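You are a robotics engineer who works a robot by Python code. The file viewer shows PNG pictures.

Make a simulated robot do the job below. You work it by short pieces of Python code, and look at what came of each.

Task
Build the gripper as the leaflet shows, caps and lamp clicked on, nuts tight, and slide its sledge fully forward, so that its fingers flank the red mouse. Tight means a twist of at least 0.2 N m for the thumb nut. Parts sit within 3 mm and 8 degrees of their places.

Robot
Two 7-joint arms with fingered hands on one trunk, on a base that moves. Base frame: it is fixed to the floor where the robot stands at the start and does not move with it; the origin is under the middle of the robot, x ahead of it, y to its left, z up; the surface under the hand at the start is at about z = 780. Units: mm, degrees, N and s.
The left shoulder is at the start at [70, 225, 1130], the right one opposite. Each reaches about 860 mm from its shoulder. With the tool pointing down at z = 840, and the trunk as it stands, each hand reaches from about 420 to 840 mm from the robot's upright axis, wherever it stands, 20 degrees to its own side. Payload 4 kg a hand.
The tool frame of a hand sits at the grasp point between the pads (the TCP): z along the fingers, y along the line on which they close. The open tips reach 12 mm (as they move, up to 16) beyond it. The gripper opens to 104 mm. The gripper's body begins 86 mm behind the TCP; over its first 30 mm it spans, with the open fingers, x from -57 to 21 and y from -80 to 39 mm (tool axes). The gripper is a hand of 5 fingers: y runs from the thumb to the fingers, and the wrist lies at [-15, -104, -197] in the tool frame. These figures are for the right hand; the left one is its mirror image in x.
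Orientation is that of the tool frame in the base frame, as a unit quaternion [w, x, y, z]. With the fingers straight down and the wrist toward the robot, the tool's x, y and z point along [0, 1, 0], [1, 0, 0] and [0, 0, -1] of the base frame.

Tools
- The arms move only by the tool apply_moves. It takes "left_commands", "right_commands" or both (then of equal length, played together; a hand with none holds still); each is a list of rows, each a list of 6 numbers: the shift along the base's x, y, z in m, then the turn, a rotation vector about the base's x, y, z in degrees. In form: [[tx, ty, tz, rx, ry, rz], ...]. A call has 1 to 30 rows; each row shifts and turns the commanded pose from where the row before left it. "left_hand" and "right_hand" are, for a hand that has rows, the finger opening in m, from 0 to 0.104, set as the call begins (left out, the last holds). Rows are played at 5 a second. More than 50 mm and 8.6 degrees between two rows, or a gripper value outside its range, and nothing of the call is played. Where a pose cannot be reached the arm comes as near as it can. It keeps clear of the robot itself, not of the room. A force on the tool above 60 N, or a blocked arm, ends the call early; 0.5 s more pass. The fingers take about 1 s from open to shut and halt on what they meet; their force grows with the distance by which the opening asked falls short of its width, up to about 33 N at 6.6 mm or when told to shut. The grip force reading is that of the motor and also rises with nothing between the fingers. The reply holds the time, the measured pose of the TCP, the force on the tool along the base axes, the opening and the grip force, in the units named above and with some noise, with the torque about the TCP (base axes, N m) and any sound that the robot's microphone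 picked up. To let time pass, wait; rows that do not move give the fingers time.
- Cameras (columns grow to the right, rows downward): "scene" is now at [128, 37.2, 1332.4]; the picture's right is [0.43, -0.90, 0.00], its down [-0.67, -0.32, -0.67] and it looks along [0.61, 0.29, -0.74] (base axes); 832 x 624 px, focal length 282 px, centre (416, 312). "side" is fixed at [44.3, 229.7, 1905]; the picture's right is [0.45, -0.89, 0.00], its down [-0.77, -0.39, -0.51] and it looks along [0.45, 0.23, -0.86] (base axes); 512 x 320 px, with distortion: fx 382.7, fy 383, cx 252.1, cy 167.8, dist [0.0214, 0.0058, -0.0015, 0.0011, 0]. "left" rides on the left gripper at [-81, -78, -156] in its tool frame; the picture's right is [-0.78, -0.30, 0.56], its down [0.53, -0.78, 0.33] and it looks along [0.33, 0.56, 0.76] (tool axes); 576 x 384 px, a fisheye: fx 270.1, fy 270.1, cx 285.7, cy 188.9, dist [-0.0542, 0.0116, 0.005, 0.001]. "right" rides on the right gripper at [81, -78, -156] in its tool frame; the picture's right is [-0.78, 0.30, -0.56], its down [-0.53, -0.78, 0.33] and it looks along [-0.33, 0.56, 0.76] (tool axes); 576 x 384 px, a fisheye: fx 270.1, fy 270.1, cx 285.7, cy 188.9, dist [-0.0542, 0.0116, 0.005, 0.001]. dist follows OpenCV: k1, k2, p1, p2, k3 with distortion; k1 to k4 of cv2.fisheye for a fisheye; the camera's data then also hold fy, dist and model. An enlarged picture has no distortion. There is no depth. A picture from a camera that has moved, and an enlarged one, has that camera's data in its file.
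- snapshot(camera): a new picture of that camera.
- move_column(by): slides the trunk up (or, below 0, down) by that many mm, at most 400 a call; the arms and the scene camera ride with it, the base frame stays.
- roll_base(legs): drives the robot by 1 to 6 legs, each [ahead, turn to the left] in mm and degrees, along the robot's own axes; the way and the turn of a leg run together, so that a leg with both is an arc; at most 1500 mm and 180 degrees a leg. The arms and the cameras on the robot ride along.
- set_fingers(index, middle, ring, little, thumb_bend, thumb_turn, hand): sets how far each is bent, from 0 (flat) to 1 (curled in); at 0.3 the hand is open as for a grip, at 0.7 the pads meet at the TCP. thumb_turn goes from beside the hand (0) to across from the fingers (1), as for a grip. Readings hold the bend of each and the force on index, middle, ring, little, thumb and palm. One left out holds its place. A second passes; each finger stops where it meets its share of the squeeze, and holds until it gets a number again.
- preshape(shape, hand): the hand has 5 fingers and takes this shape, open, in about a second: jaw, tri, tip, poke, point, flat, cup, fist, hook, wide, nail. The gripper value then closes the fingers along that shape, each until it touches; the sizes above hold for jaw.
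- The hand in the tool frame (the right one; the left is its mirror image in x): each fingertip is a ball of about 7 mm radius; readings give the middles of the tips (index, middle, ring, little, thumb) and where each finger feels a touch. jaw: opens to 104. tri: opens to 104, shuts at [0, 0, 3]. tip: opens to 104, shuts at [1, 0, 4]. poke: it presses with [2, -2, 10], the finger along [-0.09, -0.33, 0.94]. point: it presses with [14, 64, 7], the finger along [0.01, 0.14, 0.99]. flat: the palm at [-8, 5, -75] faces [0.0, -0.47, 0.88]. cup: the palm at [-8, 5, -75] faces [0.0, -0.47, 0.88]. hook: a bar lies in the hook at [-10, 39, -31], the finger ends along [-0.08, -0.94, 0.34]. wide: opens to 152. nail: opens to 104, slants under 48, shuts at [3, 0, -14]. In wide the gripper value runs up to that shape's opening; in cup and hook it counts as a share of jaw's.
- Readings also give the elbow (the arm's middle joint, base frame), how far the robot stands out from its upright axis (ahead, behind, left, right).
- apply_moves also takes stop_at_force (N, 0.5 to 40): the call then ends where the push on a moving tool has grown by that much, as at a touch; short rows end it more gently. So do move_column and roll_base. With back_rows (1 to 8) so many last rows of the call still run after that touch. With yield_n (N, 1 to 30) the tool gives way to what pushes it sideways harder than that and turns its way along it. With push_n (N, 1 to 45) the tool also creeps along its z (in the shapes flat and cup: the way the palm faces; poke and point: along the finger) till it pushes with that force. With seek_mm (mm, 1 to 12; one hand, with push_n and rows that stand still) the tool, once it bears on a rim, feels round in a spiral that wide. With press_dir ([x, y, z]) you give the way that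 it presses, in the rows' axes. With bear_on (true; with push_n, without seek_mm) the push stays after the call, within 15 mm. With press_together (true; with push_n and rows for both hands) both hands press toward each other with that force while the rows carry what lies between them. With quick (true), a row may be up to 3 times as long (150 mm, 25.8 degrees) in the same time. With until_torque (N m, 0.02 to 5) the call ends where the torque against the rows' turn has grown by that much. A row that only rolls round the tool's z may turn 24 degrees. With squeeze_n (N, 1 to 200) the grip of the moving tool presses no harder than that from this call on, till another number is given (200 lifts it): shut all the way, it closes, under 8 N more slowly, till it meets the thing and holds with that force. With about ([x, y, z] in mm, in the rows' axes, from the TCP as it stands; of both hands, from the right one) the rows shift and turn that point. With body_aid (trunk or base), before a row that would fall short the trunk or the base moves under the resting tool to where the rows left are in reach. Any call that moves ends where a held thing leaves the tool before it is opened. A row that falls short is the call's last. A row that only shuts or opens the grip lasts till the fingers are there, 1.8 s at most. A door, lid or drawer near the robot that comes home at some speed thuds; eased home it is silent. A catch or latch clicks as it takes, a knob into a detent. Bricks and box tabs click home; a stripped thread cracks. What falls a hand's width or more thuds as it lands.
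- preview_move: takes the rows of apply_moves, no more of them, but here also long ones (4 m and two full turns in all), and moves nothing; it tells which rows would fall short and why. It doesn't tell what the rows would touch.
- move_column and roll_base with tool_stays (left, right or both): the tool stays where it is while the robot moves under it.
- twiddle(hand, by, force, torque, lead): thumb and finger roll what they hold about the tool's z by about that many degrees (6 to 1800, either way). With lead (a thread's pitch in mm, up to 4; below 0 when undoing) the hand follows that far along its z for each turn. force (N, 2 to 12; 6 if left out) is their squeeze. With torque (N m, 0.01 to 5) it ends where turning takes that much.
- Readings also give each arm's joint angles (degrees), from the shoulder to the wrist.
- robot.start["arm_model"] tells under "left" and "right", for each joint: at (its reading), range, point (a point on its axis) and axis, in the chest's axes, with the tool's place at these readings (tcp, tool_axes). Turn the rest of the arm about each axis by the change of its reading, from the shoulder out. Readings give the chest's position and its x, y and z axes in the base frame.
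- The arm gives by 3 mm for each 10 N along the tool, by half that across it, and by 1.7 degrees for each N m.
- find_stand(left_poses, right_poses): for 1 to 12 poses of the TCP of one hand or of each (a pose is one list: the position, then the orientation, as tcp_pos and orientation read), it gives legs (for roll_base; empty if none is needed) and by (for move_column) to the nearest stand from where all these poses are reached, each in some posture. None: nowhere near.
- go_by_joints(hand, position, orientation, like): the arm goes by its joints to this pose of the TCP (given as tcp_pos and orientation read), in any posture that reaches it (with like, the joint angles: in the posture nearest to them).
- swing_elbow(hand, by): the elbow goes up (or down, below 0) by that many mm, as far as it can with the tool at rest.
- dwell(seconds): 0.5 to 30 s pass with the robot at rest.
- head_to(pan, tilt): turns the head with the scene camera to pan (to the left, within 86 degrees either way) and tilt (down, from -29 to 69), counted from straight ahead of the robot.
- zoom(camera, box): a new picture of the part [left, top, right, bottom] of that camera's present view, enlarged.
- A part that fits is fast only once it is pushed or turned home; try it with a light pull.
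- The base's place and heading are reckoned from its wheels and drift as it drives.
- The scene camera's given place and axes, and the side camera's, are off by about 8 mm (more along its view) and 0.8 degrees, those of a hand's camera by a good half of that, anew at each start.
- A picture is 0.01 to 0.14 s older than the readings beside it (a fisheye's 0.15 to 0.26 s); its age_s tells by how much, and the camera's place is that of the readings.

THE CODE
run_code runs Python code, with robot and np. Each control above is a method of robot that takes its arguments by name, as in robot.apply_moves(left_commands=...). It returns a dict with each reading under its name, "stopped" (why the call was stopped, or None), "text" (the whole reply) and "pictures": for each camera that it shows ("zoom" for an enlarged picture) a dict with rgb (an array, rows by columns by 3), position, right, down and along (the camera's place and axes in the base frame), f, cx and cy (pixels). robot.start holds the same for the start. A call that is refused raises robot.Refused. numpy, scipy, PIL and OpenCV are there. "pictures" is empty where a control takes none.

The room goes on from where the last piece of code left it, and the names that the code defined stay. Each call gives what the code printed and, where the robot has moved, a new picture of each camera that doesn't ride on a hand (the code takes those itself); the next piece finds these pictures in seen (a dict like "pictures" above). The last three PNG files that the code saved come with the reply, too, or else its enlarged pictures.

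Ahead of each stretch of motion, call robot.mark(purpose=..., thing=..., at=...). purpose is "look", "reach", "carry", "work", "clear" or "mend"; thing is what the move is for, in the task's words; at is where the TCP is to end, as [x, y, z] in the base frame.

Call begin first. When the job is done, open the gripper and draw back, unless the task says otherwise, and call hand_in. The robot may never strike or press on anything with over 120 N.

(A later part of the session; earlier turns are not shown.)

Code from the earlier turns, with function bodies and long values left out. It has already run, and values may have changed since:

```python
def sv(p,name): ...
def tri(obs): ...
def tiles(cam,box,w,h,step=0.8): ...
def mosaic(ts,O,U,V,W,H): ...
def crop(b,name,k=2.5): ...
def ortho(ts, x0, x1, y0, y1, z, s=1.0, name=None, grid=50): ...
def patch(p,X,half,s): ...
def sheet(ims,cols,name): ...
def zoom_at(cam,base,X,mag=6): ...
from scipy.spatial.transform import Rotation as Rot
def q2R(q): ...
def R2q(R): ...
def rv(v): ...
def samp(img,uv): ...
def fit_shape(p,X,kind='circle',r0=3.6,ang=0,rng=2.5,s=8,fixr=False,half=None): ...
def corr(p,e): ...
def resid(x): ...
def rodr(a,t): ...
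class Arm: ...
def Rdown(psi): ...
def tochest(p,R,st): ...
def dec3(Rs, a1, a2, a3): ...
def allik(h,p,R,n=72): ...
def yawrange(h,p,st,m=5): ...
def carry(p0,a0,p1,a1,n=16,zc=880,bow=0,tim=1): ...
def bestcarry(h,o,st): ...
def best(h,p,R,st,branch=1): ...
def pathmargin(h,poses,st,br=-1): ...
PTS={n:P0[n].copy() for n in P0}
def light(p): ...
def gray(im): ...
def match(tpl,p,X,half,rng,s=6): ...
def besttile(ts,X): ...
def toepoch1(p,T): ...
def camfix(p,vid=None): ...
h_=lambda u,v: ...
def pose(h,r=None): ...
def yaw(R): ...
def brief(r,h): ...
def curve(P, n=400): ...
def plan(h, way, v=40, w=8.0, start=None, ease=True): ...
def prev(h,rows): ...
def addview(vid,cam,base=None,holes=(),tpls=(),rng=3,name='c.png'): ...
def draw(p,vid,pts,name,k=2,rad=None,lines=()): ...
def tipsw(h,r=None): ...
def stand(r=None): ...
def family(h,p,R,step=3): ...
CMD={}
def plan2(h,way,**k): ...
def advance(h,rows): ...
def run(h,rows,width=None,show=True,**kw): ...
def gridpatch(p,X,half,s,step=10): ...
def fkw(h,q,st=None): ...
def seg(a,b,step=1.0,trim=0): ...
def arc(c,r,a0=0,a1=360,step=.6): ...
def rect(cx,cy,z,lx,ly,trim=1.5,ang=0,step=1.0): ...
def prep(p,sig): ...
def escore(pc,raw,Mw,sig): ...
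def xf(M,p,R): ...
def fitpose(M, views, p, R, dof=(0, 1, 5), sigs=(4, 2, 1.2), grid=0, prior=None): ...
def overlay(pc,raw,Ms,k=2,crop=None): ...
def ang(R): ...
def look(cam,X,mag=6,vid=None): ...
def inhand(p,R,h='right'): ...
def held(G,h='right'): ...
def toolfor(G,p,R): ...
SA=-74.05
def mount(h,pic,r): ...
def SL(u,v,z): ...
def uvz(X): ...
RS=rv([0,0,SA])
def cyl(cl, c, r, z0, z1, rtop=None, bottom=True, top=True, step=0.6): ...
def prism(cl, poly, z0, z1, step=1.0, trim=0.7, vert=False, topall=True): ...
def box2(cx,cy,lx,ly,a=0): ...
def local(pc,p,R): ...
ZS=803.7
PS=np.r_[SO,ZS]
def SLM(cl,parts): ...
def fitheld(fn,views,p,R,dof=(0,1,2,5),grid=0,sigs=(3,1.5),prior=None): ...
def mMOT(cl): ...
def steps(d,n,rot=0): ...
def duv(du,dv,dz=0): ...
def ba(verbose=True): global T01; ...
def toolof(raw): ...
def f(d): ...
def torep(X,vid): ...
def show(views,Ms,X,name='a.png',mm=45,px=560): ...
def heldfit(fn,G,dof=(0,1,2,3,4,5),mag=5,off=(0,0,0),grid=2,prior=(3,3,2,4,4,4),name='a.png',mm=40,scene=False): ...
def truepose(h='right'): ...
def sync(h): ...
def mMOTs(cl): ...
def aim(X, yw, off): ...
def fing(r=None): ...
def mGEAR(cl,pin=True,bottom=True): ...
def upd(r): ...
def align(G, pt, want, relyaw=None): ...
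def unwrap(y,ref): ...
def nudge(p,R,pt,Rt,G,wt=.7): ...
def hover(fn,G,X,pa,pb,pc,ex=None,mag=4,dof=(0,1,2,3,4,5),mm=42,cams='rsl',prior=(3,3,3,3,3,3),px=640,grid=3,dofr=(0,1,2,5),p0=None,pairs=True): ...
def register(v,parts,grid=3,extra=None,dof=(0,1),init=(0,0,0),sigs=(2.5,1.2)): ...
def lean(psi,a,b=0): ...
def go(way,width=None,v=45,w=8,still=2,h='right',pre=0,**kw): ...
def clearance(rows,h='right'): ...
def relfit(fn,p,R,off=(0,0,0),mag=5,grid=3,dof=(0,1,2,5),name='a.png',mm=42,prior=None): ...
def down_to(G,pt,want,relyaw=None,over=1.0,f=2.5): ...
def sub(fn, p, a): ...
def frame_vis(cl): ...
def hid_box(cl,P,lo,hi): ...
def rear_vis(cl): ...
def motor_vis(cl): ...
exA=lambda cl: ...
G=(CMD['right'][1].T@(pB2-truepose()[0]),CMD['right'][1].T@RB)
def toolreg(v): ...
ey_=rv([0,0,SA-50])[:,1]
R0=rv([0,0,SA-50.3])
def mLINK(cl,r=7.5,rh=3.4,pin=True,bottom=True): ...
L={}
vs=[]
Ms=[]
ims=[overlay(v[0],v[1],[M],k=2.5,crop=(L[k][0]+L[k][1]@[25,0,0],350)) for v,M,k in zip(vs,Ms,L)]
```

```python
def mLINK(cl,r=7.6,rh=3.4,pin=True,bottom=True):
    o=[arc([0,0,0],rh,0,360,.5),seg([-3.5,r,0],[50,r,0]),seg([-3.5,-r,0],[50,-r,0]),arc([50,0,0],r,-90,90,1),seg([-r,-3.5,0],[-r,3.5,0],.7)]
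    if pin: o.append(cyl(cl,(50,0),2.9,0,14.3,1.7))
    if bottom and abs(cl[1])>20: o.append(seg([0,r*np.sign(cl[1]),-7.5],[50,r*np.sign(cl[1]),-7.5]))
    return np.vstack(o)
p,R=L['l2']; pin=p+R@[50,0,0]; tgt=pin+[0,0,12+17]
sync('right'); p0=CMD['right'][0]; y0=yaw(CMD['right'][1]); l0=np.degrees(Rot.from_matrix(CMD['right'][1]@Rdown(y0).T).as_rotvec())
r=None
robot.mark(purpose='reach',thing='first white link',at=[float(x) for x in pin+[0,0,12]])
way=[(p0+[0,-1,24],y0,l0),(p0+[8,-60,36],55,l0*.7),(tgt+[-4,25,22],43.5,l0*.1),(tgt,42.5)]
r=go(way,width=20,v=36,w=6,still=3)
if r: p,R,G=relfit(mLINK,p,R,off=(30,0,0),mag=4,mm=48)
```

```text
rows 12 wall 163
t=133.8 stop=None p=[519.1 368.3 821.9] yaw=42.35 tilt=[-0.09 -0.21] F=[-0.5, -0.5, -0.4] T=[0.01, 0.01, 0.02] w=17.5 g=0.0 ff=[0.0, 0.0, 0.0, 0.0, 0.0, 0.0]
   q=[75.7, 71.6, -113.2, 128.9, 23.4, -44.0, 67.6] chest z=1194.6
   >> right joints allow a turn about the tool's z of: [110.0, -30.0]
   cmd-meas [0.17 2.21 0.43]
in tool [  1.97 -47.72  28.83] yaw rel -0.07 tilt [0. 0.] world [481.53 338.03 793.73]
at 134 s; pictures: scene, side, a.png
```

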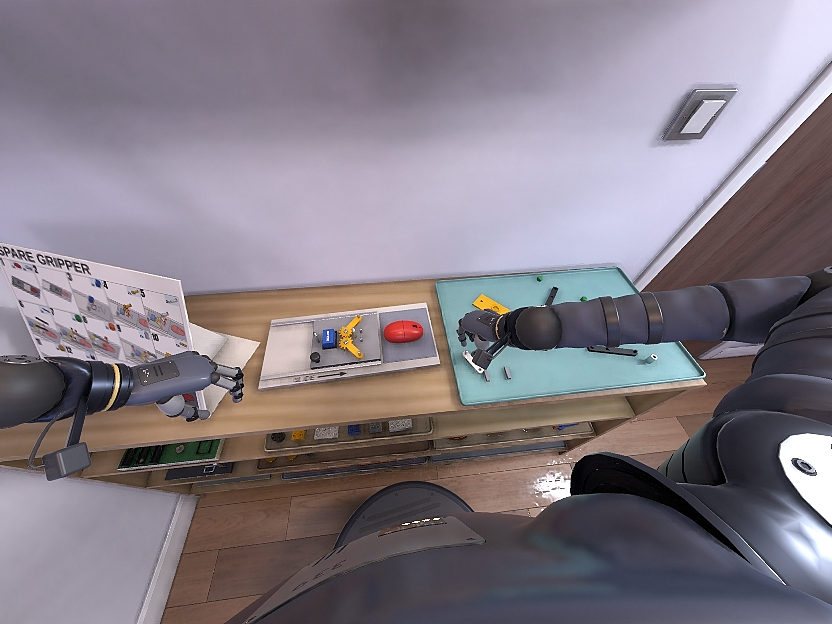

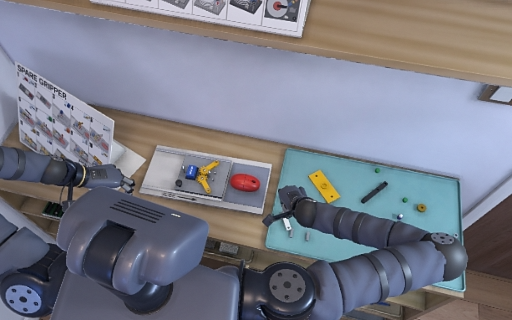

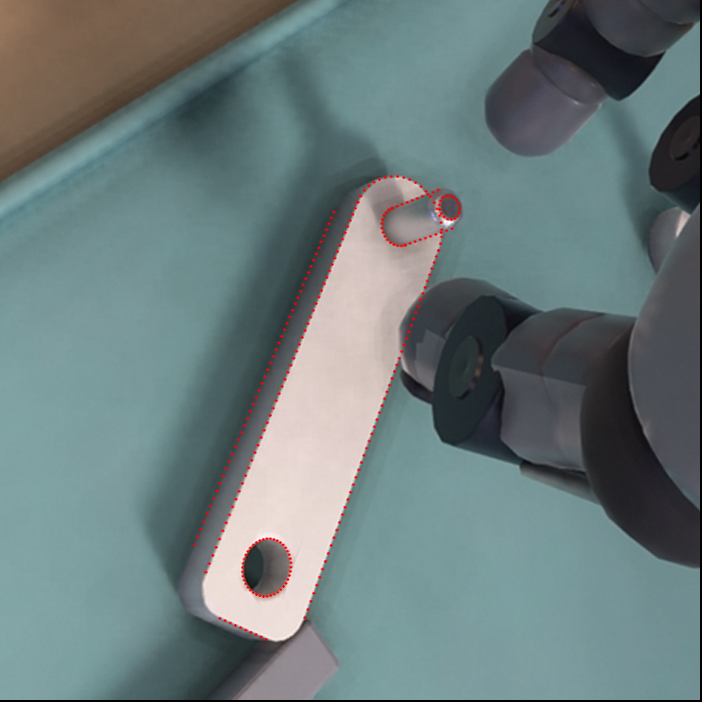

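```python
r=down_to(G,(50,0,9.5),(0.5,0,3.3),0,over=0.3,f=2.0)
p,R,G=relfit(mLINK,p,R,off=(30,0,0),mag=4,mm=48,name='b.png')
```

```text
shift [  0.78   2.57 -16.19] -0.07
t=135.9 stop=stopped in row 6 (right hand): the force on the tool changed by as much as was asked; the commanded pose now lies on the row's line, as far along as the tool got p=[520.9 371.5 805.3] yaw=42.35 tilt=[-0.09 -0.21] F=[-0.5, 0.3, 0.7] T=[0.0, 0.01, -0.01] w=17.6 g=0.1 ff=[0.1, 0.0, 0.0, 0.0, 0.5, 0.0]
   q=[73.1, 69.7, -112.9, 126.5, 20.6, -43.1, 69.7] chest z=1194.6
   >> right joints allow a turn about the tool's z of: [120.0, -30.0]
   >> stopped in row 6 (right hand): the force on the tool changed by as much as was asked; the commanded pose now lies on the row's line, as far along as the tool got
   cmd-meas [-0.81  1.69 -0.02]
   tips [[0.1, 17.7, 3.7], [-8.7, -4.2, -47.8], [-25.3, -7.0, -54.8], [-35.4, -7.7, -61.8], [0.2, -16.9, 3.1]] 
   touch [None, None, None, None, [4.0, -21.7, 11.8]] [0.1, 0.0, 0.0, 0.0, 0.5, 0.0] [0.61, 0.93, 0.95, 0.96, 0.63, 1.0]
in tool [  1.66 -50.65  12.44] yaw rel -0.16 tilt [0. 0.] world [481.68 340.2  792.69]
at 136 s; pictures: scene, side, b.png
```

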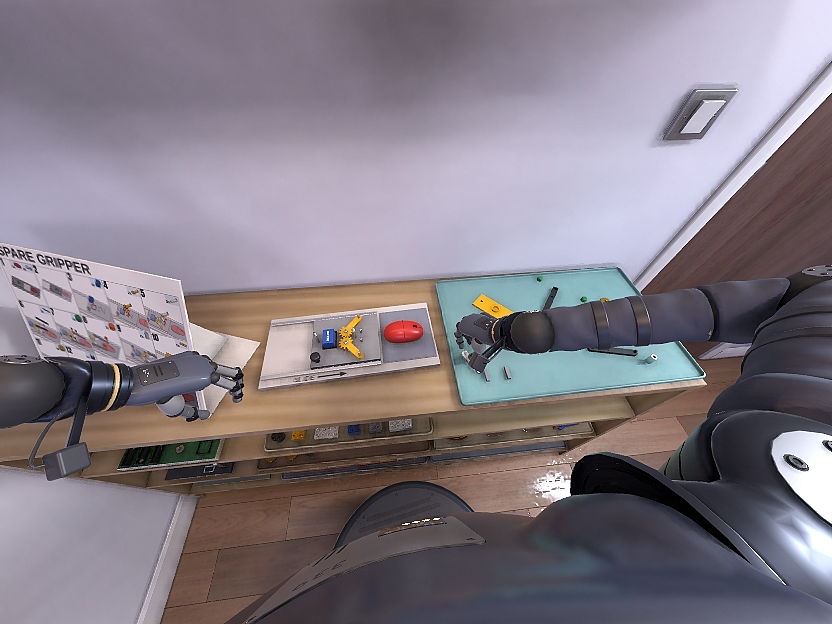

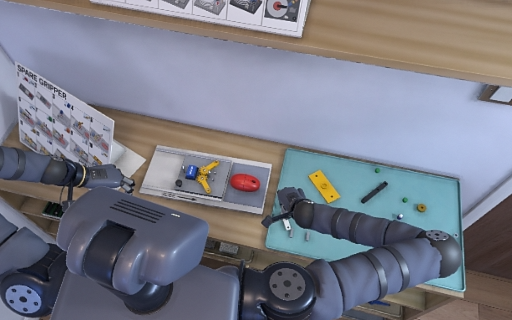

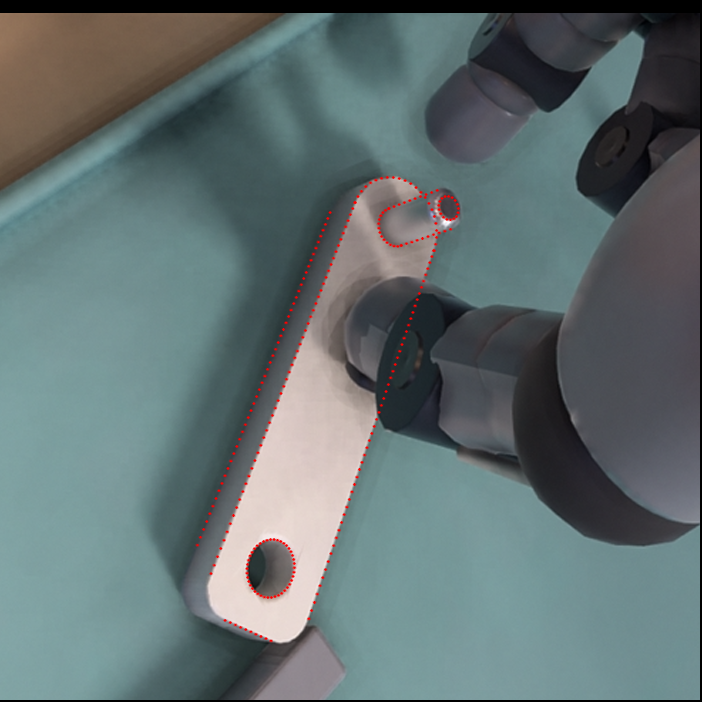

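```python
Rr=CMD['right'][1]
r=run('right',steps(Rr[:,0]*1.1+[0,0,.3],1)+[[0]*6],width=0,squeeze_n=10); fing()
tp,ty,tl=toolfor(G,SL(102,13,ZS+8),rv([0,0,SA+50])); print(tp,ty)
robot.mark(purpose='carry',thing='first white link',at=[float(x) for x in tp])
if r['right_gripper_width']>0.8 and r['right_grasp_force']>3:
    r=run('right',steps([0,0,12],2)+[[0]*6]*2); fing()
    tq,tR=truepose(); p,R,G=relfit(mLINK,tq+tR@G[0],tR@G[1],off=(30,0,0),mag=4,mm=48,dof=(0,1,2,3,4,5),prior=(3,3,3,4,4,4))
```

```text
t=136.8 stop=None p=[520.7 372.8 805. ] yaw=42.35 tilt=[-0.09 -0.21] F=[0.5, 0.6, 0.7] T=[-0.01, 0.03, 0.01] w=0.0 g=5.3 ff=[2.0, 0.1, 0.0, 0.0, 2.0, 0.1]
   q=[73.1, 69.6, -112.8, 126.5, 20.6, -43.2, 69.7] chest z=1194.6
   >> right joints allow a turn about the tool's z of: [120.0, -30.0]
   cmd-meas [-1.35  1.21  0.57]
   tips [[1.5, 6.9, 5.2], [-8.7, -4.2, -47.8], [-25.3, -7.0, -54.8], [-35.4, -7.7, -61.8], [0.8, -10.9, 3.8]] 
   touch [[3.4, 1.6, 5.8], None, None, None, [1.8, -4.9, 5.3]] [2.0, 0.1, 0.0, 0.0, 2.0, 0.1] [0.66, 0.93, 0.95, 0.96, 0.69, 1.0]
[583.17 609.49 824.29] -23.89014749236357
at 137 s; pictures: scene, side
```

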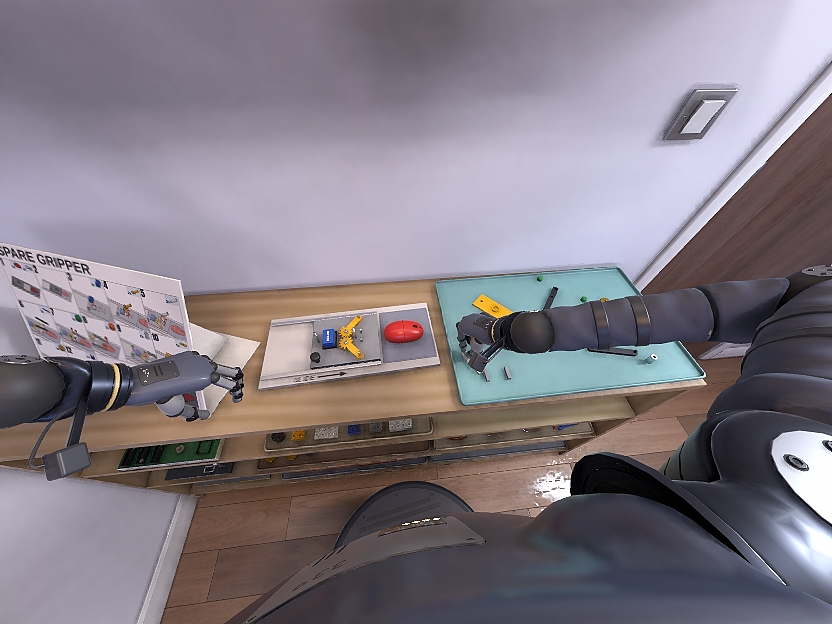

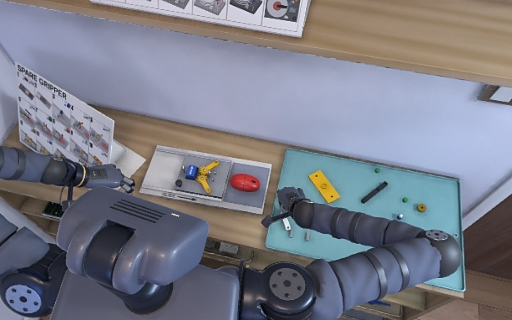

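```python
r=run('right',[[0]*6]*3); fing()
if min(r['right_finger forces'][0],r['right_finger forces'][4])>3:
    r=run('right',steps([0,0,12],2)+[[0]*6]*2); fing()
tq,tR=truepose(); p,R,G=relfit(mLINK,tq+tR@G[0],tR@G[1],off=(30,0,0),mag=4,mm=48,dof=(0,1,2,3,4,5),prior=(3,3,3,4,4,4))
```

```text
t=137.7 stop=None p=[520.6 372.6 804.7] yaw=42.35 tilt=[-0.09 -0.21] F=[0.3, 0.6, 1.3] T=[-0.02, -0.01, 0.0] w=0.1 g=4.6 ff=[3.9, 0.0, 0.0, 0.0, 4.3, 0.0]
   q=[73.1, 69.6, -112.8, 126.5, 20.5, -43.2, 69.7] chest z=1194.6
   >> right joints allow a turn about the tool's z of: [120.0, -30.0]
   cmd-meas [-1.25  1.41  0.87]
   tips [[1.2, 5.5, 3.7], [-9.4, -2.8, -54.9], [-25.0, -6.5, -62.7], [-35.5, -7.3, -68.0], [-0.3, -10.0, 2.6]] 
   touch [[3.0, 1.2, 4.0], None, None, None, [2.8, -5.1, 2.5]] [3.9, 0.0, 0.0, 0.0, 4.3, 0.0] [0.68, 0.98, 1.0, 1.0, 0.68, 1.0]
t=138.6 stop=None p=[519.1 372.8 819. ] yaw=42.35 tilt=[-0.09 -0.21] F=[-0.8, -0.1, -0.3] T=[0.02, 0.01, 0.01] w=0.8 g=4.5 ff=[4.0, 0.1, 0.0, 0.0, 4.3, 0.0]
   q=[74.6, 70.5, -112.3, 128.2, 23.0, -44.3, 68.1] chest z=1194.6
   >> right joints allow a turn about the tool's z of: [120.0, -30.0]
   cmd-meas [ 0.25  1.21 -1.43]
   tips [[1.2, 5.5, 3.7], [-8.4, -3.6, -56.6], [-25.2, -5.9, -63.2], [-36.0, -7.6, -69.1], [-0.3, -10.0, 2.6]] 
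   touch [[2.6, 1.2, 4.0], None, None, None, [3.0, -5.1, 2.9]] [4.0, 0.1, 0.0, 0.0, 4.3, 0.0] [0.68, 0.99, 1.0, 1.0, 0.68, 1.0]
in tool [  0.6  -51.72  11.27] yaw rel 3.58 tilt [-0.15  0.37] world [480.33 340.03 806.95]
at 139 s; pictures: scene, side, a.png
```

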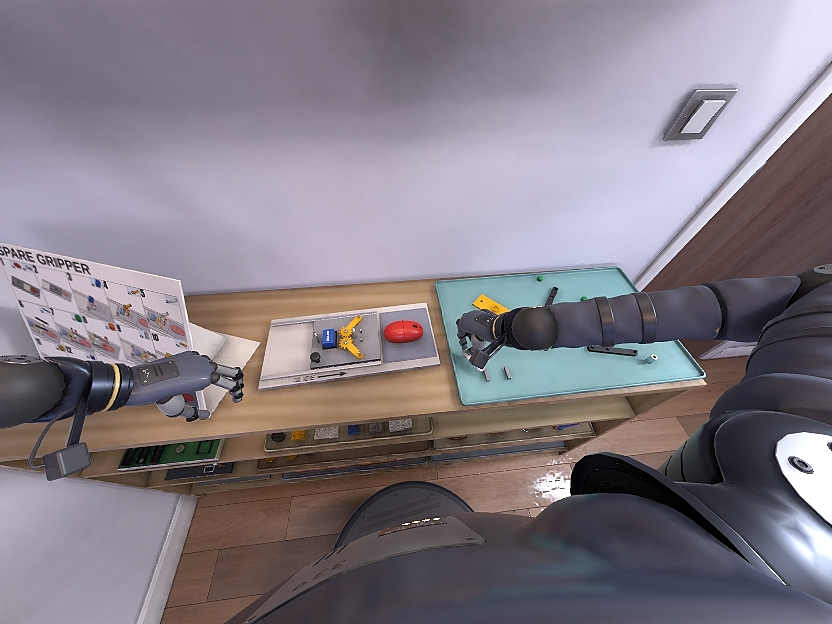

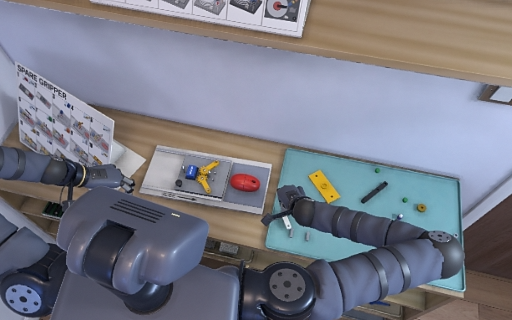

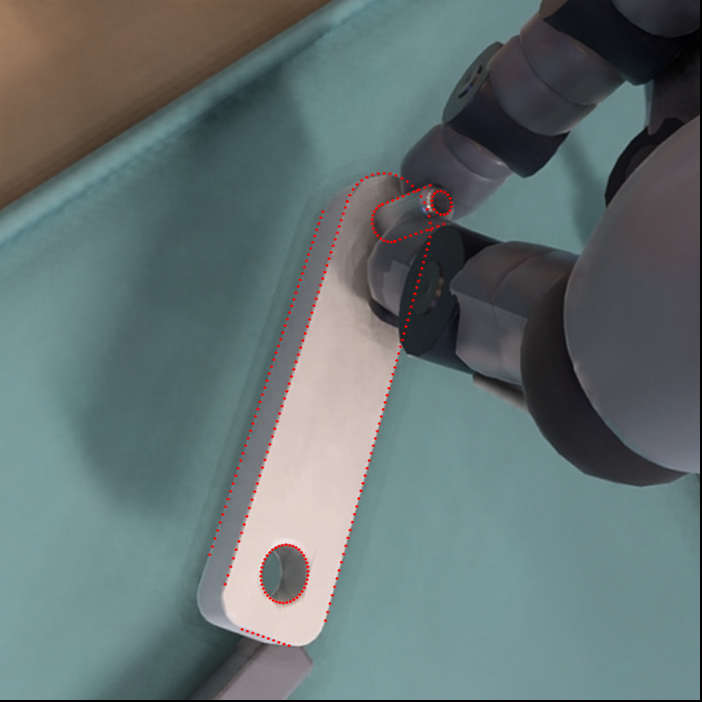

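```python
tp,ty,tl=toolfor(G,SL(102,13,ZS+25.5),rv([0,0,SA+50])); print(tp,ty,tl)
p0=CMD['right'][0]
way=[(p0+[4,8,30],38),((560,480,866),0),(tp+duv(32,0,24),ty+1,tl),(tp+duv(4,0,12),ty,tl),(tp,ty,tl)]
r=go(way,v=32,w=6.5,still=3); fing()
X=SL(108,18,ZS+16)
ims=[look('right',X,3.5)[1]['rgb'],look('left',X,7)[1]['rgb'],look('scene',X,6)[1]['rgb'][24:600,128:704]]; sheet(ims,3,'a.png')
```

```text
[582.99 607.   841.03] -27.6315871655253 [-0.26 -0.56 -0.  ]
rows 16 wall 103
t=142.3 stop=None p=[583.8 606.3 842.3] yaw=-27.33 tilt=[-0.08 -0.31] F=[0.9, 0.2, -0.2] T=[0.02, 0.04, -0.03] w=0.0 g=9.7 ff=[0.0, 0.0, 0.0, 0.0, 0.1, 0.0]
   q=[71.9, 9.9, -92.8, 81.6, 41.8, -102.5, 122.2] chest z=1194.1
   >> right joints allow a turn about the tool's z of: [90.0, -100.0]
   cmd-meas [-0.81  0.7  -1.27]
   tips [[1.8, 2.6, 4.2], [-9.1, -1.4, -57.9], [-25.3, -3.7, -65.0], [-37.0, -5.1, -69.6], [0.8, -6.6, 2.0]] 
   touch None [0.0, 0.0, 0.0, 0.0, 0.1, 0.0] [0.71, 1.0, 1.0, 1.0, 0.69, 1.0]
at 142 s; pictures: scene, side, a.png
```

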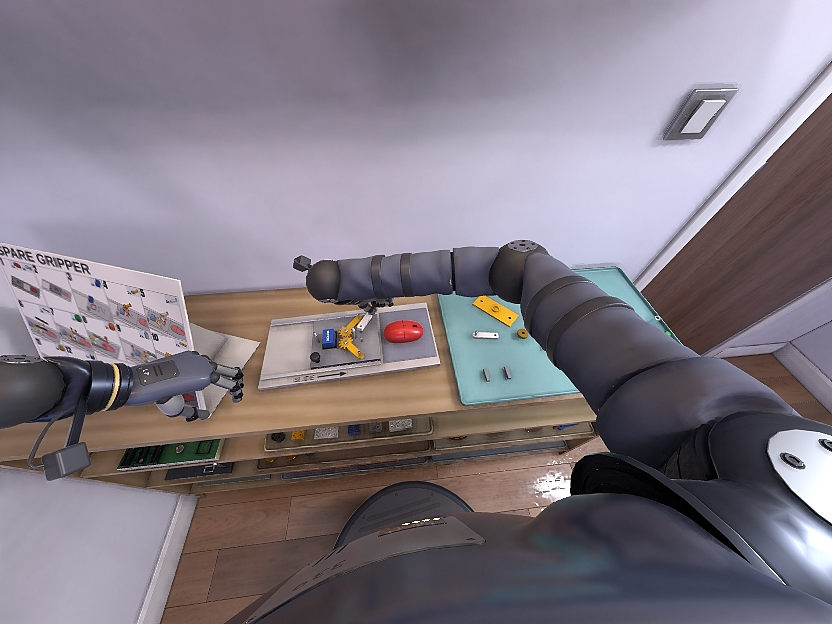

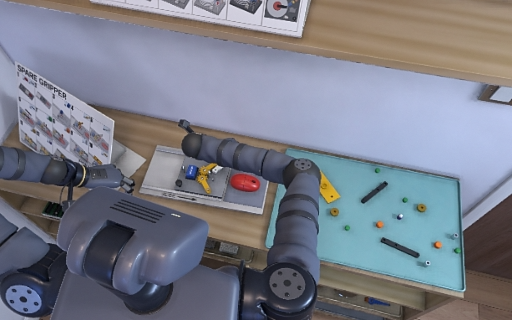

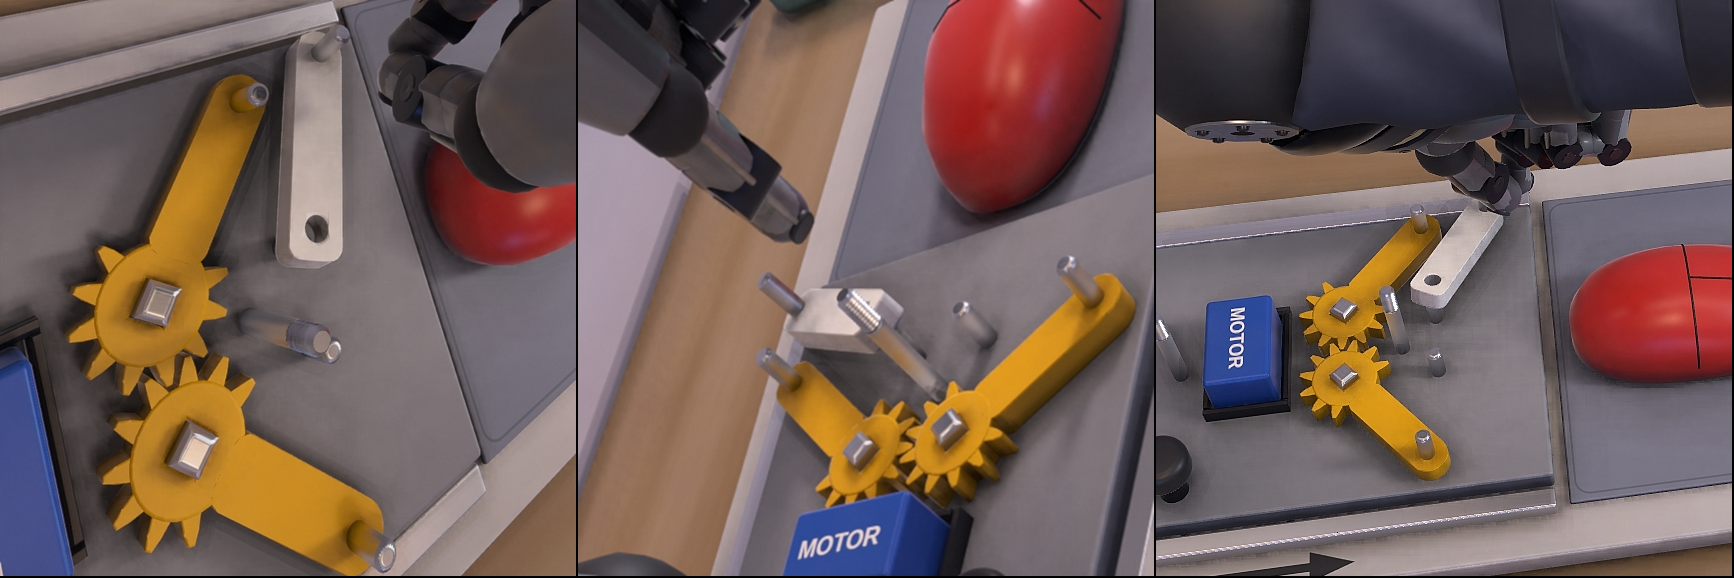

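```python
def gear_vis(s_):
    return sub(lambda c: mGEAR(c,bottom=False)[len(rect(0,0,0,8.5,8.5,.6,0,.6)):],(66,16*s_,7.8),50*s_)
exG=lambda cl: np.vstack([gear_vis(1)(cl),gear_vis(-1)(cl)])
X=SL(112,25,ZS+14)
vs=[register(look('right',X,3.5),['front'],extra=exG,dof=(0,1,2,5),init=(0,1,0),grid=3.5),register(look('scene',X,6),['front','rdN'],extra=exG,init=(1.8,.7,0),grid=1.5),register(look('left',X,7),['front','rdN'],extra=exG,init=(6,-2.4,0),grid=2)]
for v in vs: print(v[3],v[4])
ims=[]
for v in vs: ims.append(overlay(v[0],v[1],[v[2]],k=1.1)[:640,:900])
sheet(ims,3,'a.png')
for v in vs: sv(v[1],v[1]['cam']+'.png') if False else None
print([v[1]['rgb'].shape for v in vs])
```

```text
[0.03 1.68 2.51] -0.17352942271506322
[1.91 0.4  0.  ] 0.0
[ 6.21 -2.25  0.  ] 0.0
[(576, 576, 3), (624, 832, 3), (576, 576, 3)]
at 142 s; pictures: none, as the robot has not moved
```

```python
best=[]
fnL=lambda cl: mLINK(cl,bottom=True)
for a in(52,56,60):
  for pit in(14,18):
    for roll in(-8,0,8):
        R0=rv([0,0,SA+a])@rv([0,pit,0])@rv([roll,0,0])
        # hole centre from the two good views
        u0=[(316,228),(1433-1156+128,281+24)]
        Xh,res=tri([(vs[0][0],*u0[0]),(vs[1][0],*u0[1])])
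        pp,RR,Ms=fitheld(fnL,vs[:2],Xh,R0,dof=(0,1,2,3,4,5),sigs=(3,))
        best.append((sum(escore(v[0],v[1],M,1.5) for v,M in zip(vs,Ms)),a,pit,roll,pp,RR))
best.sort(key=lambda t:-t[0]); print(uvz(Xh)-[0,0,ZS],res)
pp,RR,Ms=fitheld(fnL,vs,best[0][4],best[0][5],dof=(0,1,2,3,4,5),sigs=(2,1.2))
def rep(pp,RR): print('uvz',uvz(pp)-[0,0,ZS],'ang',round(ang(RR)-SA,2),'tilt',np.degrees(Rot.from_matrix(rv([0,0,-ang(RR)])@RR).as_rotvec())[:2])
rep(pp,RR); print('pin base',uvz(pp+RR@[50,0,0])-[0,0,ZS],'hole bottom',uvz(pp+RR@[0,0,-7.5])-[0,0,ZS])
show(vs,Ms,X,mm=45,px=640); Lf=(pp,RR)
```

```text
[108.29  24.89  17.77] [0.4873182929533023, 0.487318292953168]
uvz [103.74  17.33  20.92] ang 63.26 tilt [ 1.69 14.27]
pin base [125.54  60.6    8.59] hole bottom [102.71  15.78  13.65]
at 142 s; pictures: a.png
```

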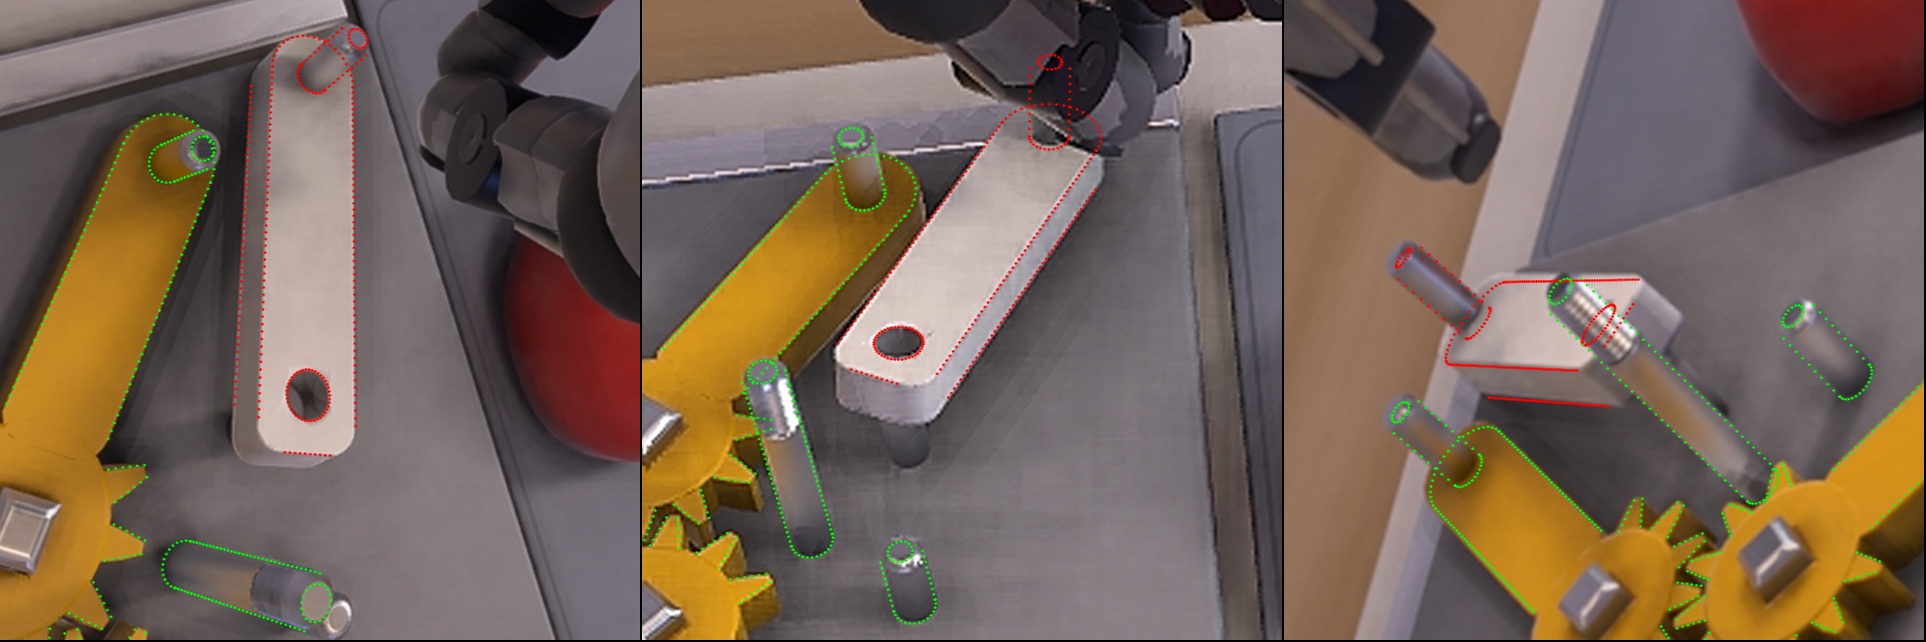

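```python
GB=(np.array([0.6,-50.5,13.2]),np.array([[0,1,0],[1,0,0],[0,0,-1.]]))
pp,RR=Lf
tp,ty,tl=toolfor((GB[0]+[0,0,14],GB[1]),pp,RR); print(tp,ty,tl)
Tr=toolreg(vs[0]); print(Tr[0],CMD['right'][0]); CMD['right']=Tr
robot.mark(purpose='mend',thing='first white link',at=[float(x) for x in toolfor(GB,pp,RR)[0]])
r=go([(tp,ty,tl)],width=16,v=10,w=5,still=3); fing()
p,R,G=relfit(mLINK,pp,RR,off=(30,0,0),mag=4,mm=48); print('pin in tool',G[0]+G[1]@[50,0,9.5])
```

```text
[596.58 619.19 838.5 ] -10.787160762855377 [ 4.33 13.7  -0.21]
[585.09 602.93 835.03] [582.99 607.   841.03]
rows 9 wall 74
t=144.2 stop=None p=[595.4 622.7 845.6] yaw=-11.54 tilt=[ 4.73 13.65] F=[0.8, 0.3, -0.3] T=[0.0, 0.03, 0.02] w=16.9 g=0.3 ff=[0.0, 0.1, 0.0, 0.1, 0.0, 0.0]
   q=[72.2, 15.4, -87.9, 79.3, 51.0, -86.5, 101.4] chest z=1196.0
   >> right joints allow a turn about the tool's z of: [70.0, -150.0]
   cmd-meas [ 1.18 -3.51 -7.1 ]
   tips [[0.6, 14.8, 4.0], [-9.5, -4.0, -47.2], [-24.8, -7.5, -56.2], [-36.3, -9.3, -60.9], [0.1, -15.3, 3.1]] 
   touch None [0.0, 0.1, 0.0, 0.1, 0.0, 0.0] [0.64, 0.93, 0.95, 0.96, 0.64, 1.0]
in tool [ -2.48 -47.62  30.9 ] yaw rel 0.73 tilt [ 1.69 14.27] world [541.67 632.4  827.72]
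pin in tool [-1.79  2.34 21.27]
at 144 s; pictures: scene, side, a.png
```

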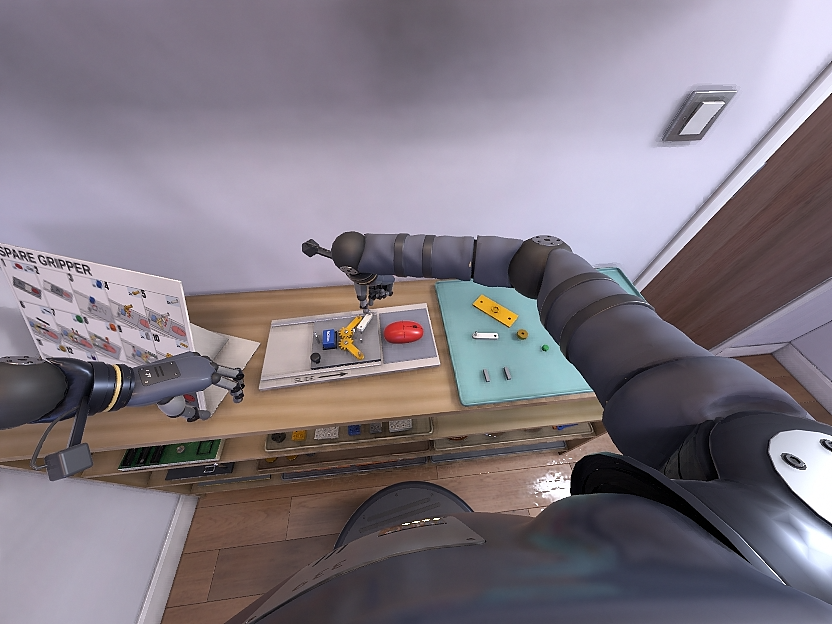

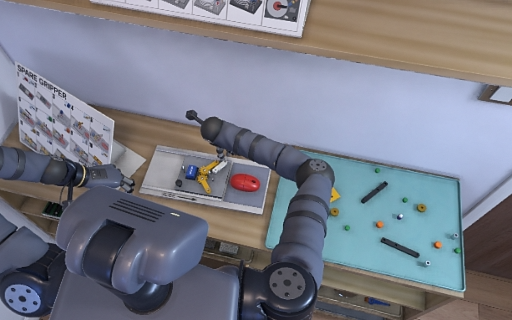

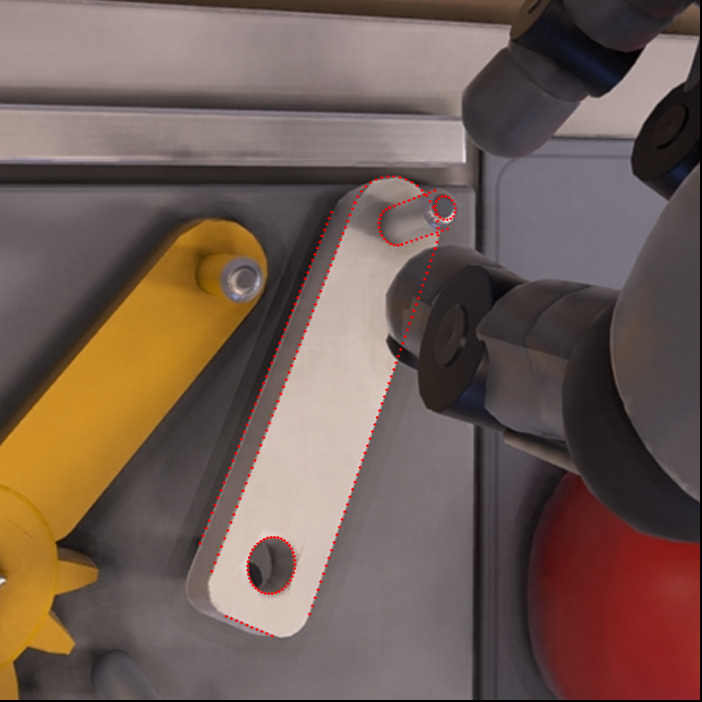

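```python
def toward(G,pt,want,first=5.0,f=2.0,still=2,show=True):
    R=CMD['right'][1]; d=G[0]+G[1]@np.array(pt,float)-np.array(want,float); print('tool shift',d)
    a=min(first,max(d[2]*.4,0)); rows=steps(R@[d[0],d[1],a],1); rest=d[2]-a
    if abs(rest)>.05: rows+=steps(R@[0,0,rest],max(1,int(np.ceil(abs(rest)/5))))
    r=run('right',rows+[[0]*6]*still,stop_at_force=f,show=show); return r
def refit(fn,G,off,pt=None,**k):
    tq,tR=truepose(); p,R,G=relfit(fn,tq+tR@G[0],tR@G[1],off=off,**k)
    if pt is not None: print('point in tool',G[0]+G[1]@np.array(pt,float))
    return p,R,G
r=toward(G,(50,0,9.5),(0.6,-0.5,4.6)); fing()
p,R,G=relfit(mLINK,p,R,off=(30,0,0),mag=4,mm=48); print('pin in tool',G[0]+G[1]@[50,0,9.5])
```

```text
tool shift [-2.39  2.84 16.67]
t=145.6 stop=None p=[593.  620.6 827.5] yaw=-11.54 tilt=[ 4.73 13.65] F=[-0.1, -0.3, 0.5] T=[-0.04, -0.01, 0.0] w=16.9 g=0.1 ff=[0.0, 0.0, 0.0, 0.0, 0.1, 0.0]
   q=[70.6, 15.4, -88.5, 78.8, 49.5, -85.1, 101.8] chest z=1196.0
   >> right joints allow a turn about the tool's z of: [70.0, -140.0]
   cmd-meas [ 1.88 -3.01 -5.92]
   tips [[0.6, 14.8, 4.0], [-9.5, -4.0, -47.2], [-24.8, -7.5, -56.2], [-36.3, -9.3, -60.9], [0.1, -15.3, 3.1]] 
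   touch None [0.0, 0.0, 0.0, 0.0, 0.1, 0.0] [0.64, 0.93, 0.95, 0.96, 0.64, 1.0]
in tool [  1.71 -50.8   11.91] yaw rel 0.54 tilt [ 1.69 14.27] world [543.09 632.1  827.44]
pin in tool [ 2.23 -0.83  2.28]
at 146 s; pictures: scene, side, a.png
```

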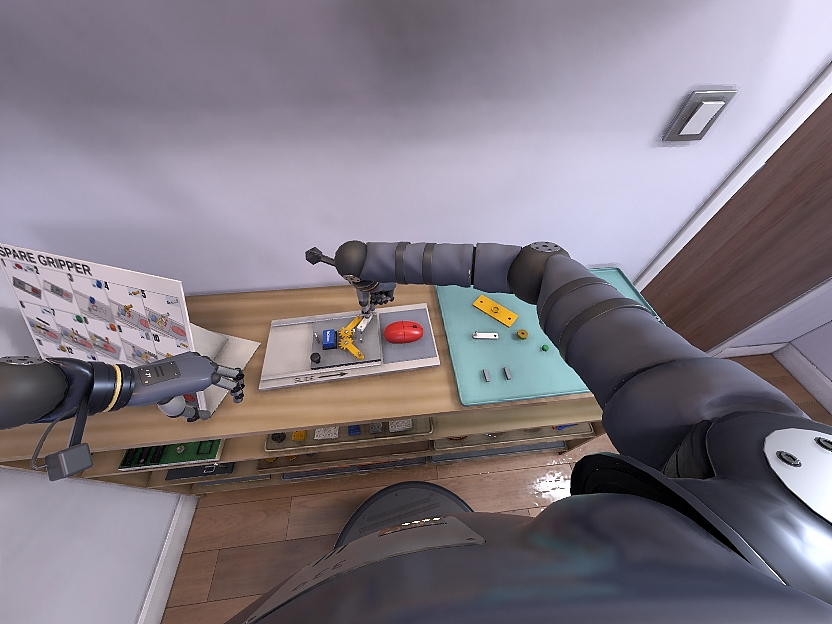

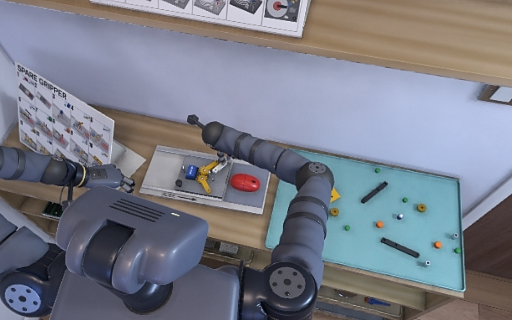

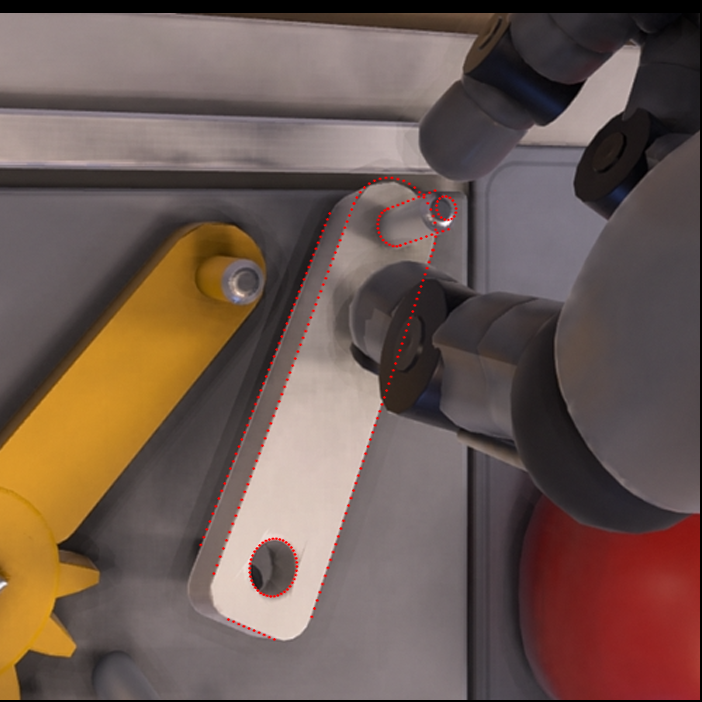

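```python
def subR(fn,p,R):
    pl=RS.T@(p-PS); Rl=RS.T@R
    return lambda cl: xf(fn(Rl.T@(cl-pl)),pl,Rl)
def seenG(v,p,R):
    # tool-frame pose of a thing whose pose in the sledge's frame is known, from a registered hand picture
    tp,tR=toolof(v[1]); dR=rv([0,0,v[4]]); ps=PS+v[3]+dR@(p-PS); return (tR.T@(ps-tp),tR.T@dR@R)
for X,m in((SL(100,22,ZS+10),2.6),(SL(104,28,ZS+10),3.2)):
    v=register(look('right',X,m),['rdN'],extra=lambda cl: np.vstack([exG(cl),subR(mLINK,*Lf)(cl)]),dof=(0,1,2,5),init=(0,1,2),grid=3.5)
    G=seenG(v,*Lf); print(v[3],v[4],'pin in tool',G[0]+G[1]@[50,0,9.5])
ims=[overlay(v[0],v[1],[v[2]],k=1.3),look('left',SL(125,60,ZS+18),8)[1]['rgb'],look('scene',SL(125,60,ZS+18),10)[1]['rgb'][:,130:700]]; sheet(ims,3,'a.png')
```

```text
[0.76 0.45 0.7 ] -0.17724294474500368 pin in tool [ 1.34 -0.55  4.37]
[0.69 0.4  0.77] -0.16540107712432928 pin in tool [ 1.3  -0.6   4.32]
at 146 s; pictures: none, as the robot has not moved
```

```python
Rr=CMD['right'][1]
r=run('right',steps(Rr@[0.7,0,0.7],1)+[[0]*6]*4,width=0,squeeze_n=10); fing()
X=SL(112,25,ZS+14)
def views3(X,mr=3.2,exr=None,exs=None,exl=None,pr=['rdN'],ps=['front','rdN'],pl=['front','rdN'],dofr=(0,1,2,5)):
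    vs=[register(look('right',X,mr),pr,extra=exr or exG,dof=dofr,init=(0,1,1),grid=3.5),register(look('scene',X,6),ps,extra=exs or exG,init=(1.8,.6,0),grid=1.5),register(look('left',X,7),pl,extra=exl or exG,init=(6.2,-2.3,0),grid=2)]
    print([(v[3],round(v[4],2)) for v in vs]); return vs
def fit3(fn,vs,p,R,X,use=(0,1,2),dof=(0,1,2,3,4,5),prior=(4,4,4,8,8,8),mm=45,grid=2):
    p,R,Ms=fitheld(fn,vs[:1],p,R,dof=(0,1),grid=grid,sigs=(2.5,1.5))
    d=p-vs[0][0]['position']; d/=abs(d[2]); Ml=[fn(local(v[0],p,R)) for v in vs]
    p=p+d*max((sum(escore(vs[i][0],vs[i][1],xf(Ml[i],p+d*t,R),1.5) for i in use),t) for t in np.arange(-6,6.1,.25))[1]
    for s_ in([[a,b] for a in use for b in use if a<b] if len(use)>2 else [])+[list(use)]:
        pp,RR,_=fitheld(fn,[vs[i] for i in s_],p,R,dof=dof,sigs=(3,1.8,1.2),prior=[prior[i] for i in dof]); print(s_,end=' '); rep(pp,RR)
    show(vs,[xf(fn(local(v[0],pp,RR)),pp,RR) for v in vs],X,mm=mm,px=640); return pp,RR
vs=views3(X); pp,RR=fit3(mLINK,vs,*Lf,X); G=seenG(vs[0],pp,RR); print('pin in tool',G[0]+G[1]@[50,0,9.5],'hole bottom',uvz(pp+RR@[0,0,-7.5])-[0,0,ZS])
```

```text
t=147.7 stop=None p=[592.6 621.9 827. ] yaw=-11.54 tilt=[ 4.73 13.65] F=[-0.3, -0.2, -0.3] T=[0.01, 0.0, -0.02] w=4.6 g=4.2 ff=[3.2, 0.1, 0.0, 0.1, 3.2, 0.0]
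   q=[70.5, 15.1, -88.5, 78.5, 49.5, -85.0, 101.7] chest z=1196.0
   >> right joints allow a turn about the tool's z of: [70.0, -150.0]
   cmd-meas [ 2.26 -3.57 -6.08]
   tips [[2.4, 9.4, 3.8], [-8.3, -2.9, -55.9], [-24.9, -6.2, -62.6], [-36.1, -7.6, -67.9], [-0.3, -8.9, 3.0]] 
   touch [[3.0, 3.5, 3.3], None, None, None, [2.3, -3.1, 3.1]] [3.2, 0.1, 0.0, 0.1, 3.2, 0.0] [0.68, 0.99, 1.0, 1.0, 0.69, 1.0]
[(array([0.55, 1.83, 1.2 ]), np.float64(-0.27)), (array([1.92, 0.44, 0.  ]), np.float64(0.0)), (array([ 6.2 , -2.09,  0.  ]), np.float64(0.0))]
[0, 1] uvz [104.1   18.22  22.2 ] ang 64.82 tilt [ 1.2  15.94]
[0, 2] uvz [102.56  19.12  25.88] ang 60.59 tilt [ 2.29 22.23]
[1, 2] uvz [104.26  17.78  22.82] ang 64.62 tilt [ 0.89 15.52]
[0, 1, 2] uvz [104.08  18.03  22.5 ] ang 64.62 tilt [ 1.72 15.75]
pin in tool [1.07 0.09 3.61] hole bottom [103.    16.29  15.29]
at 148 s; pictures: scene, side, a.png
```

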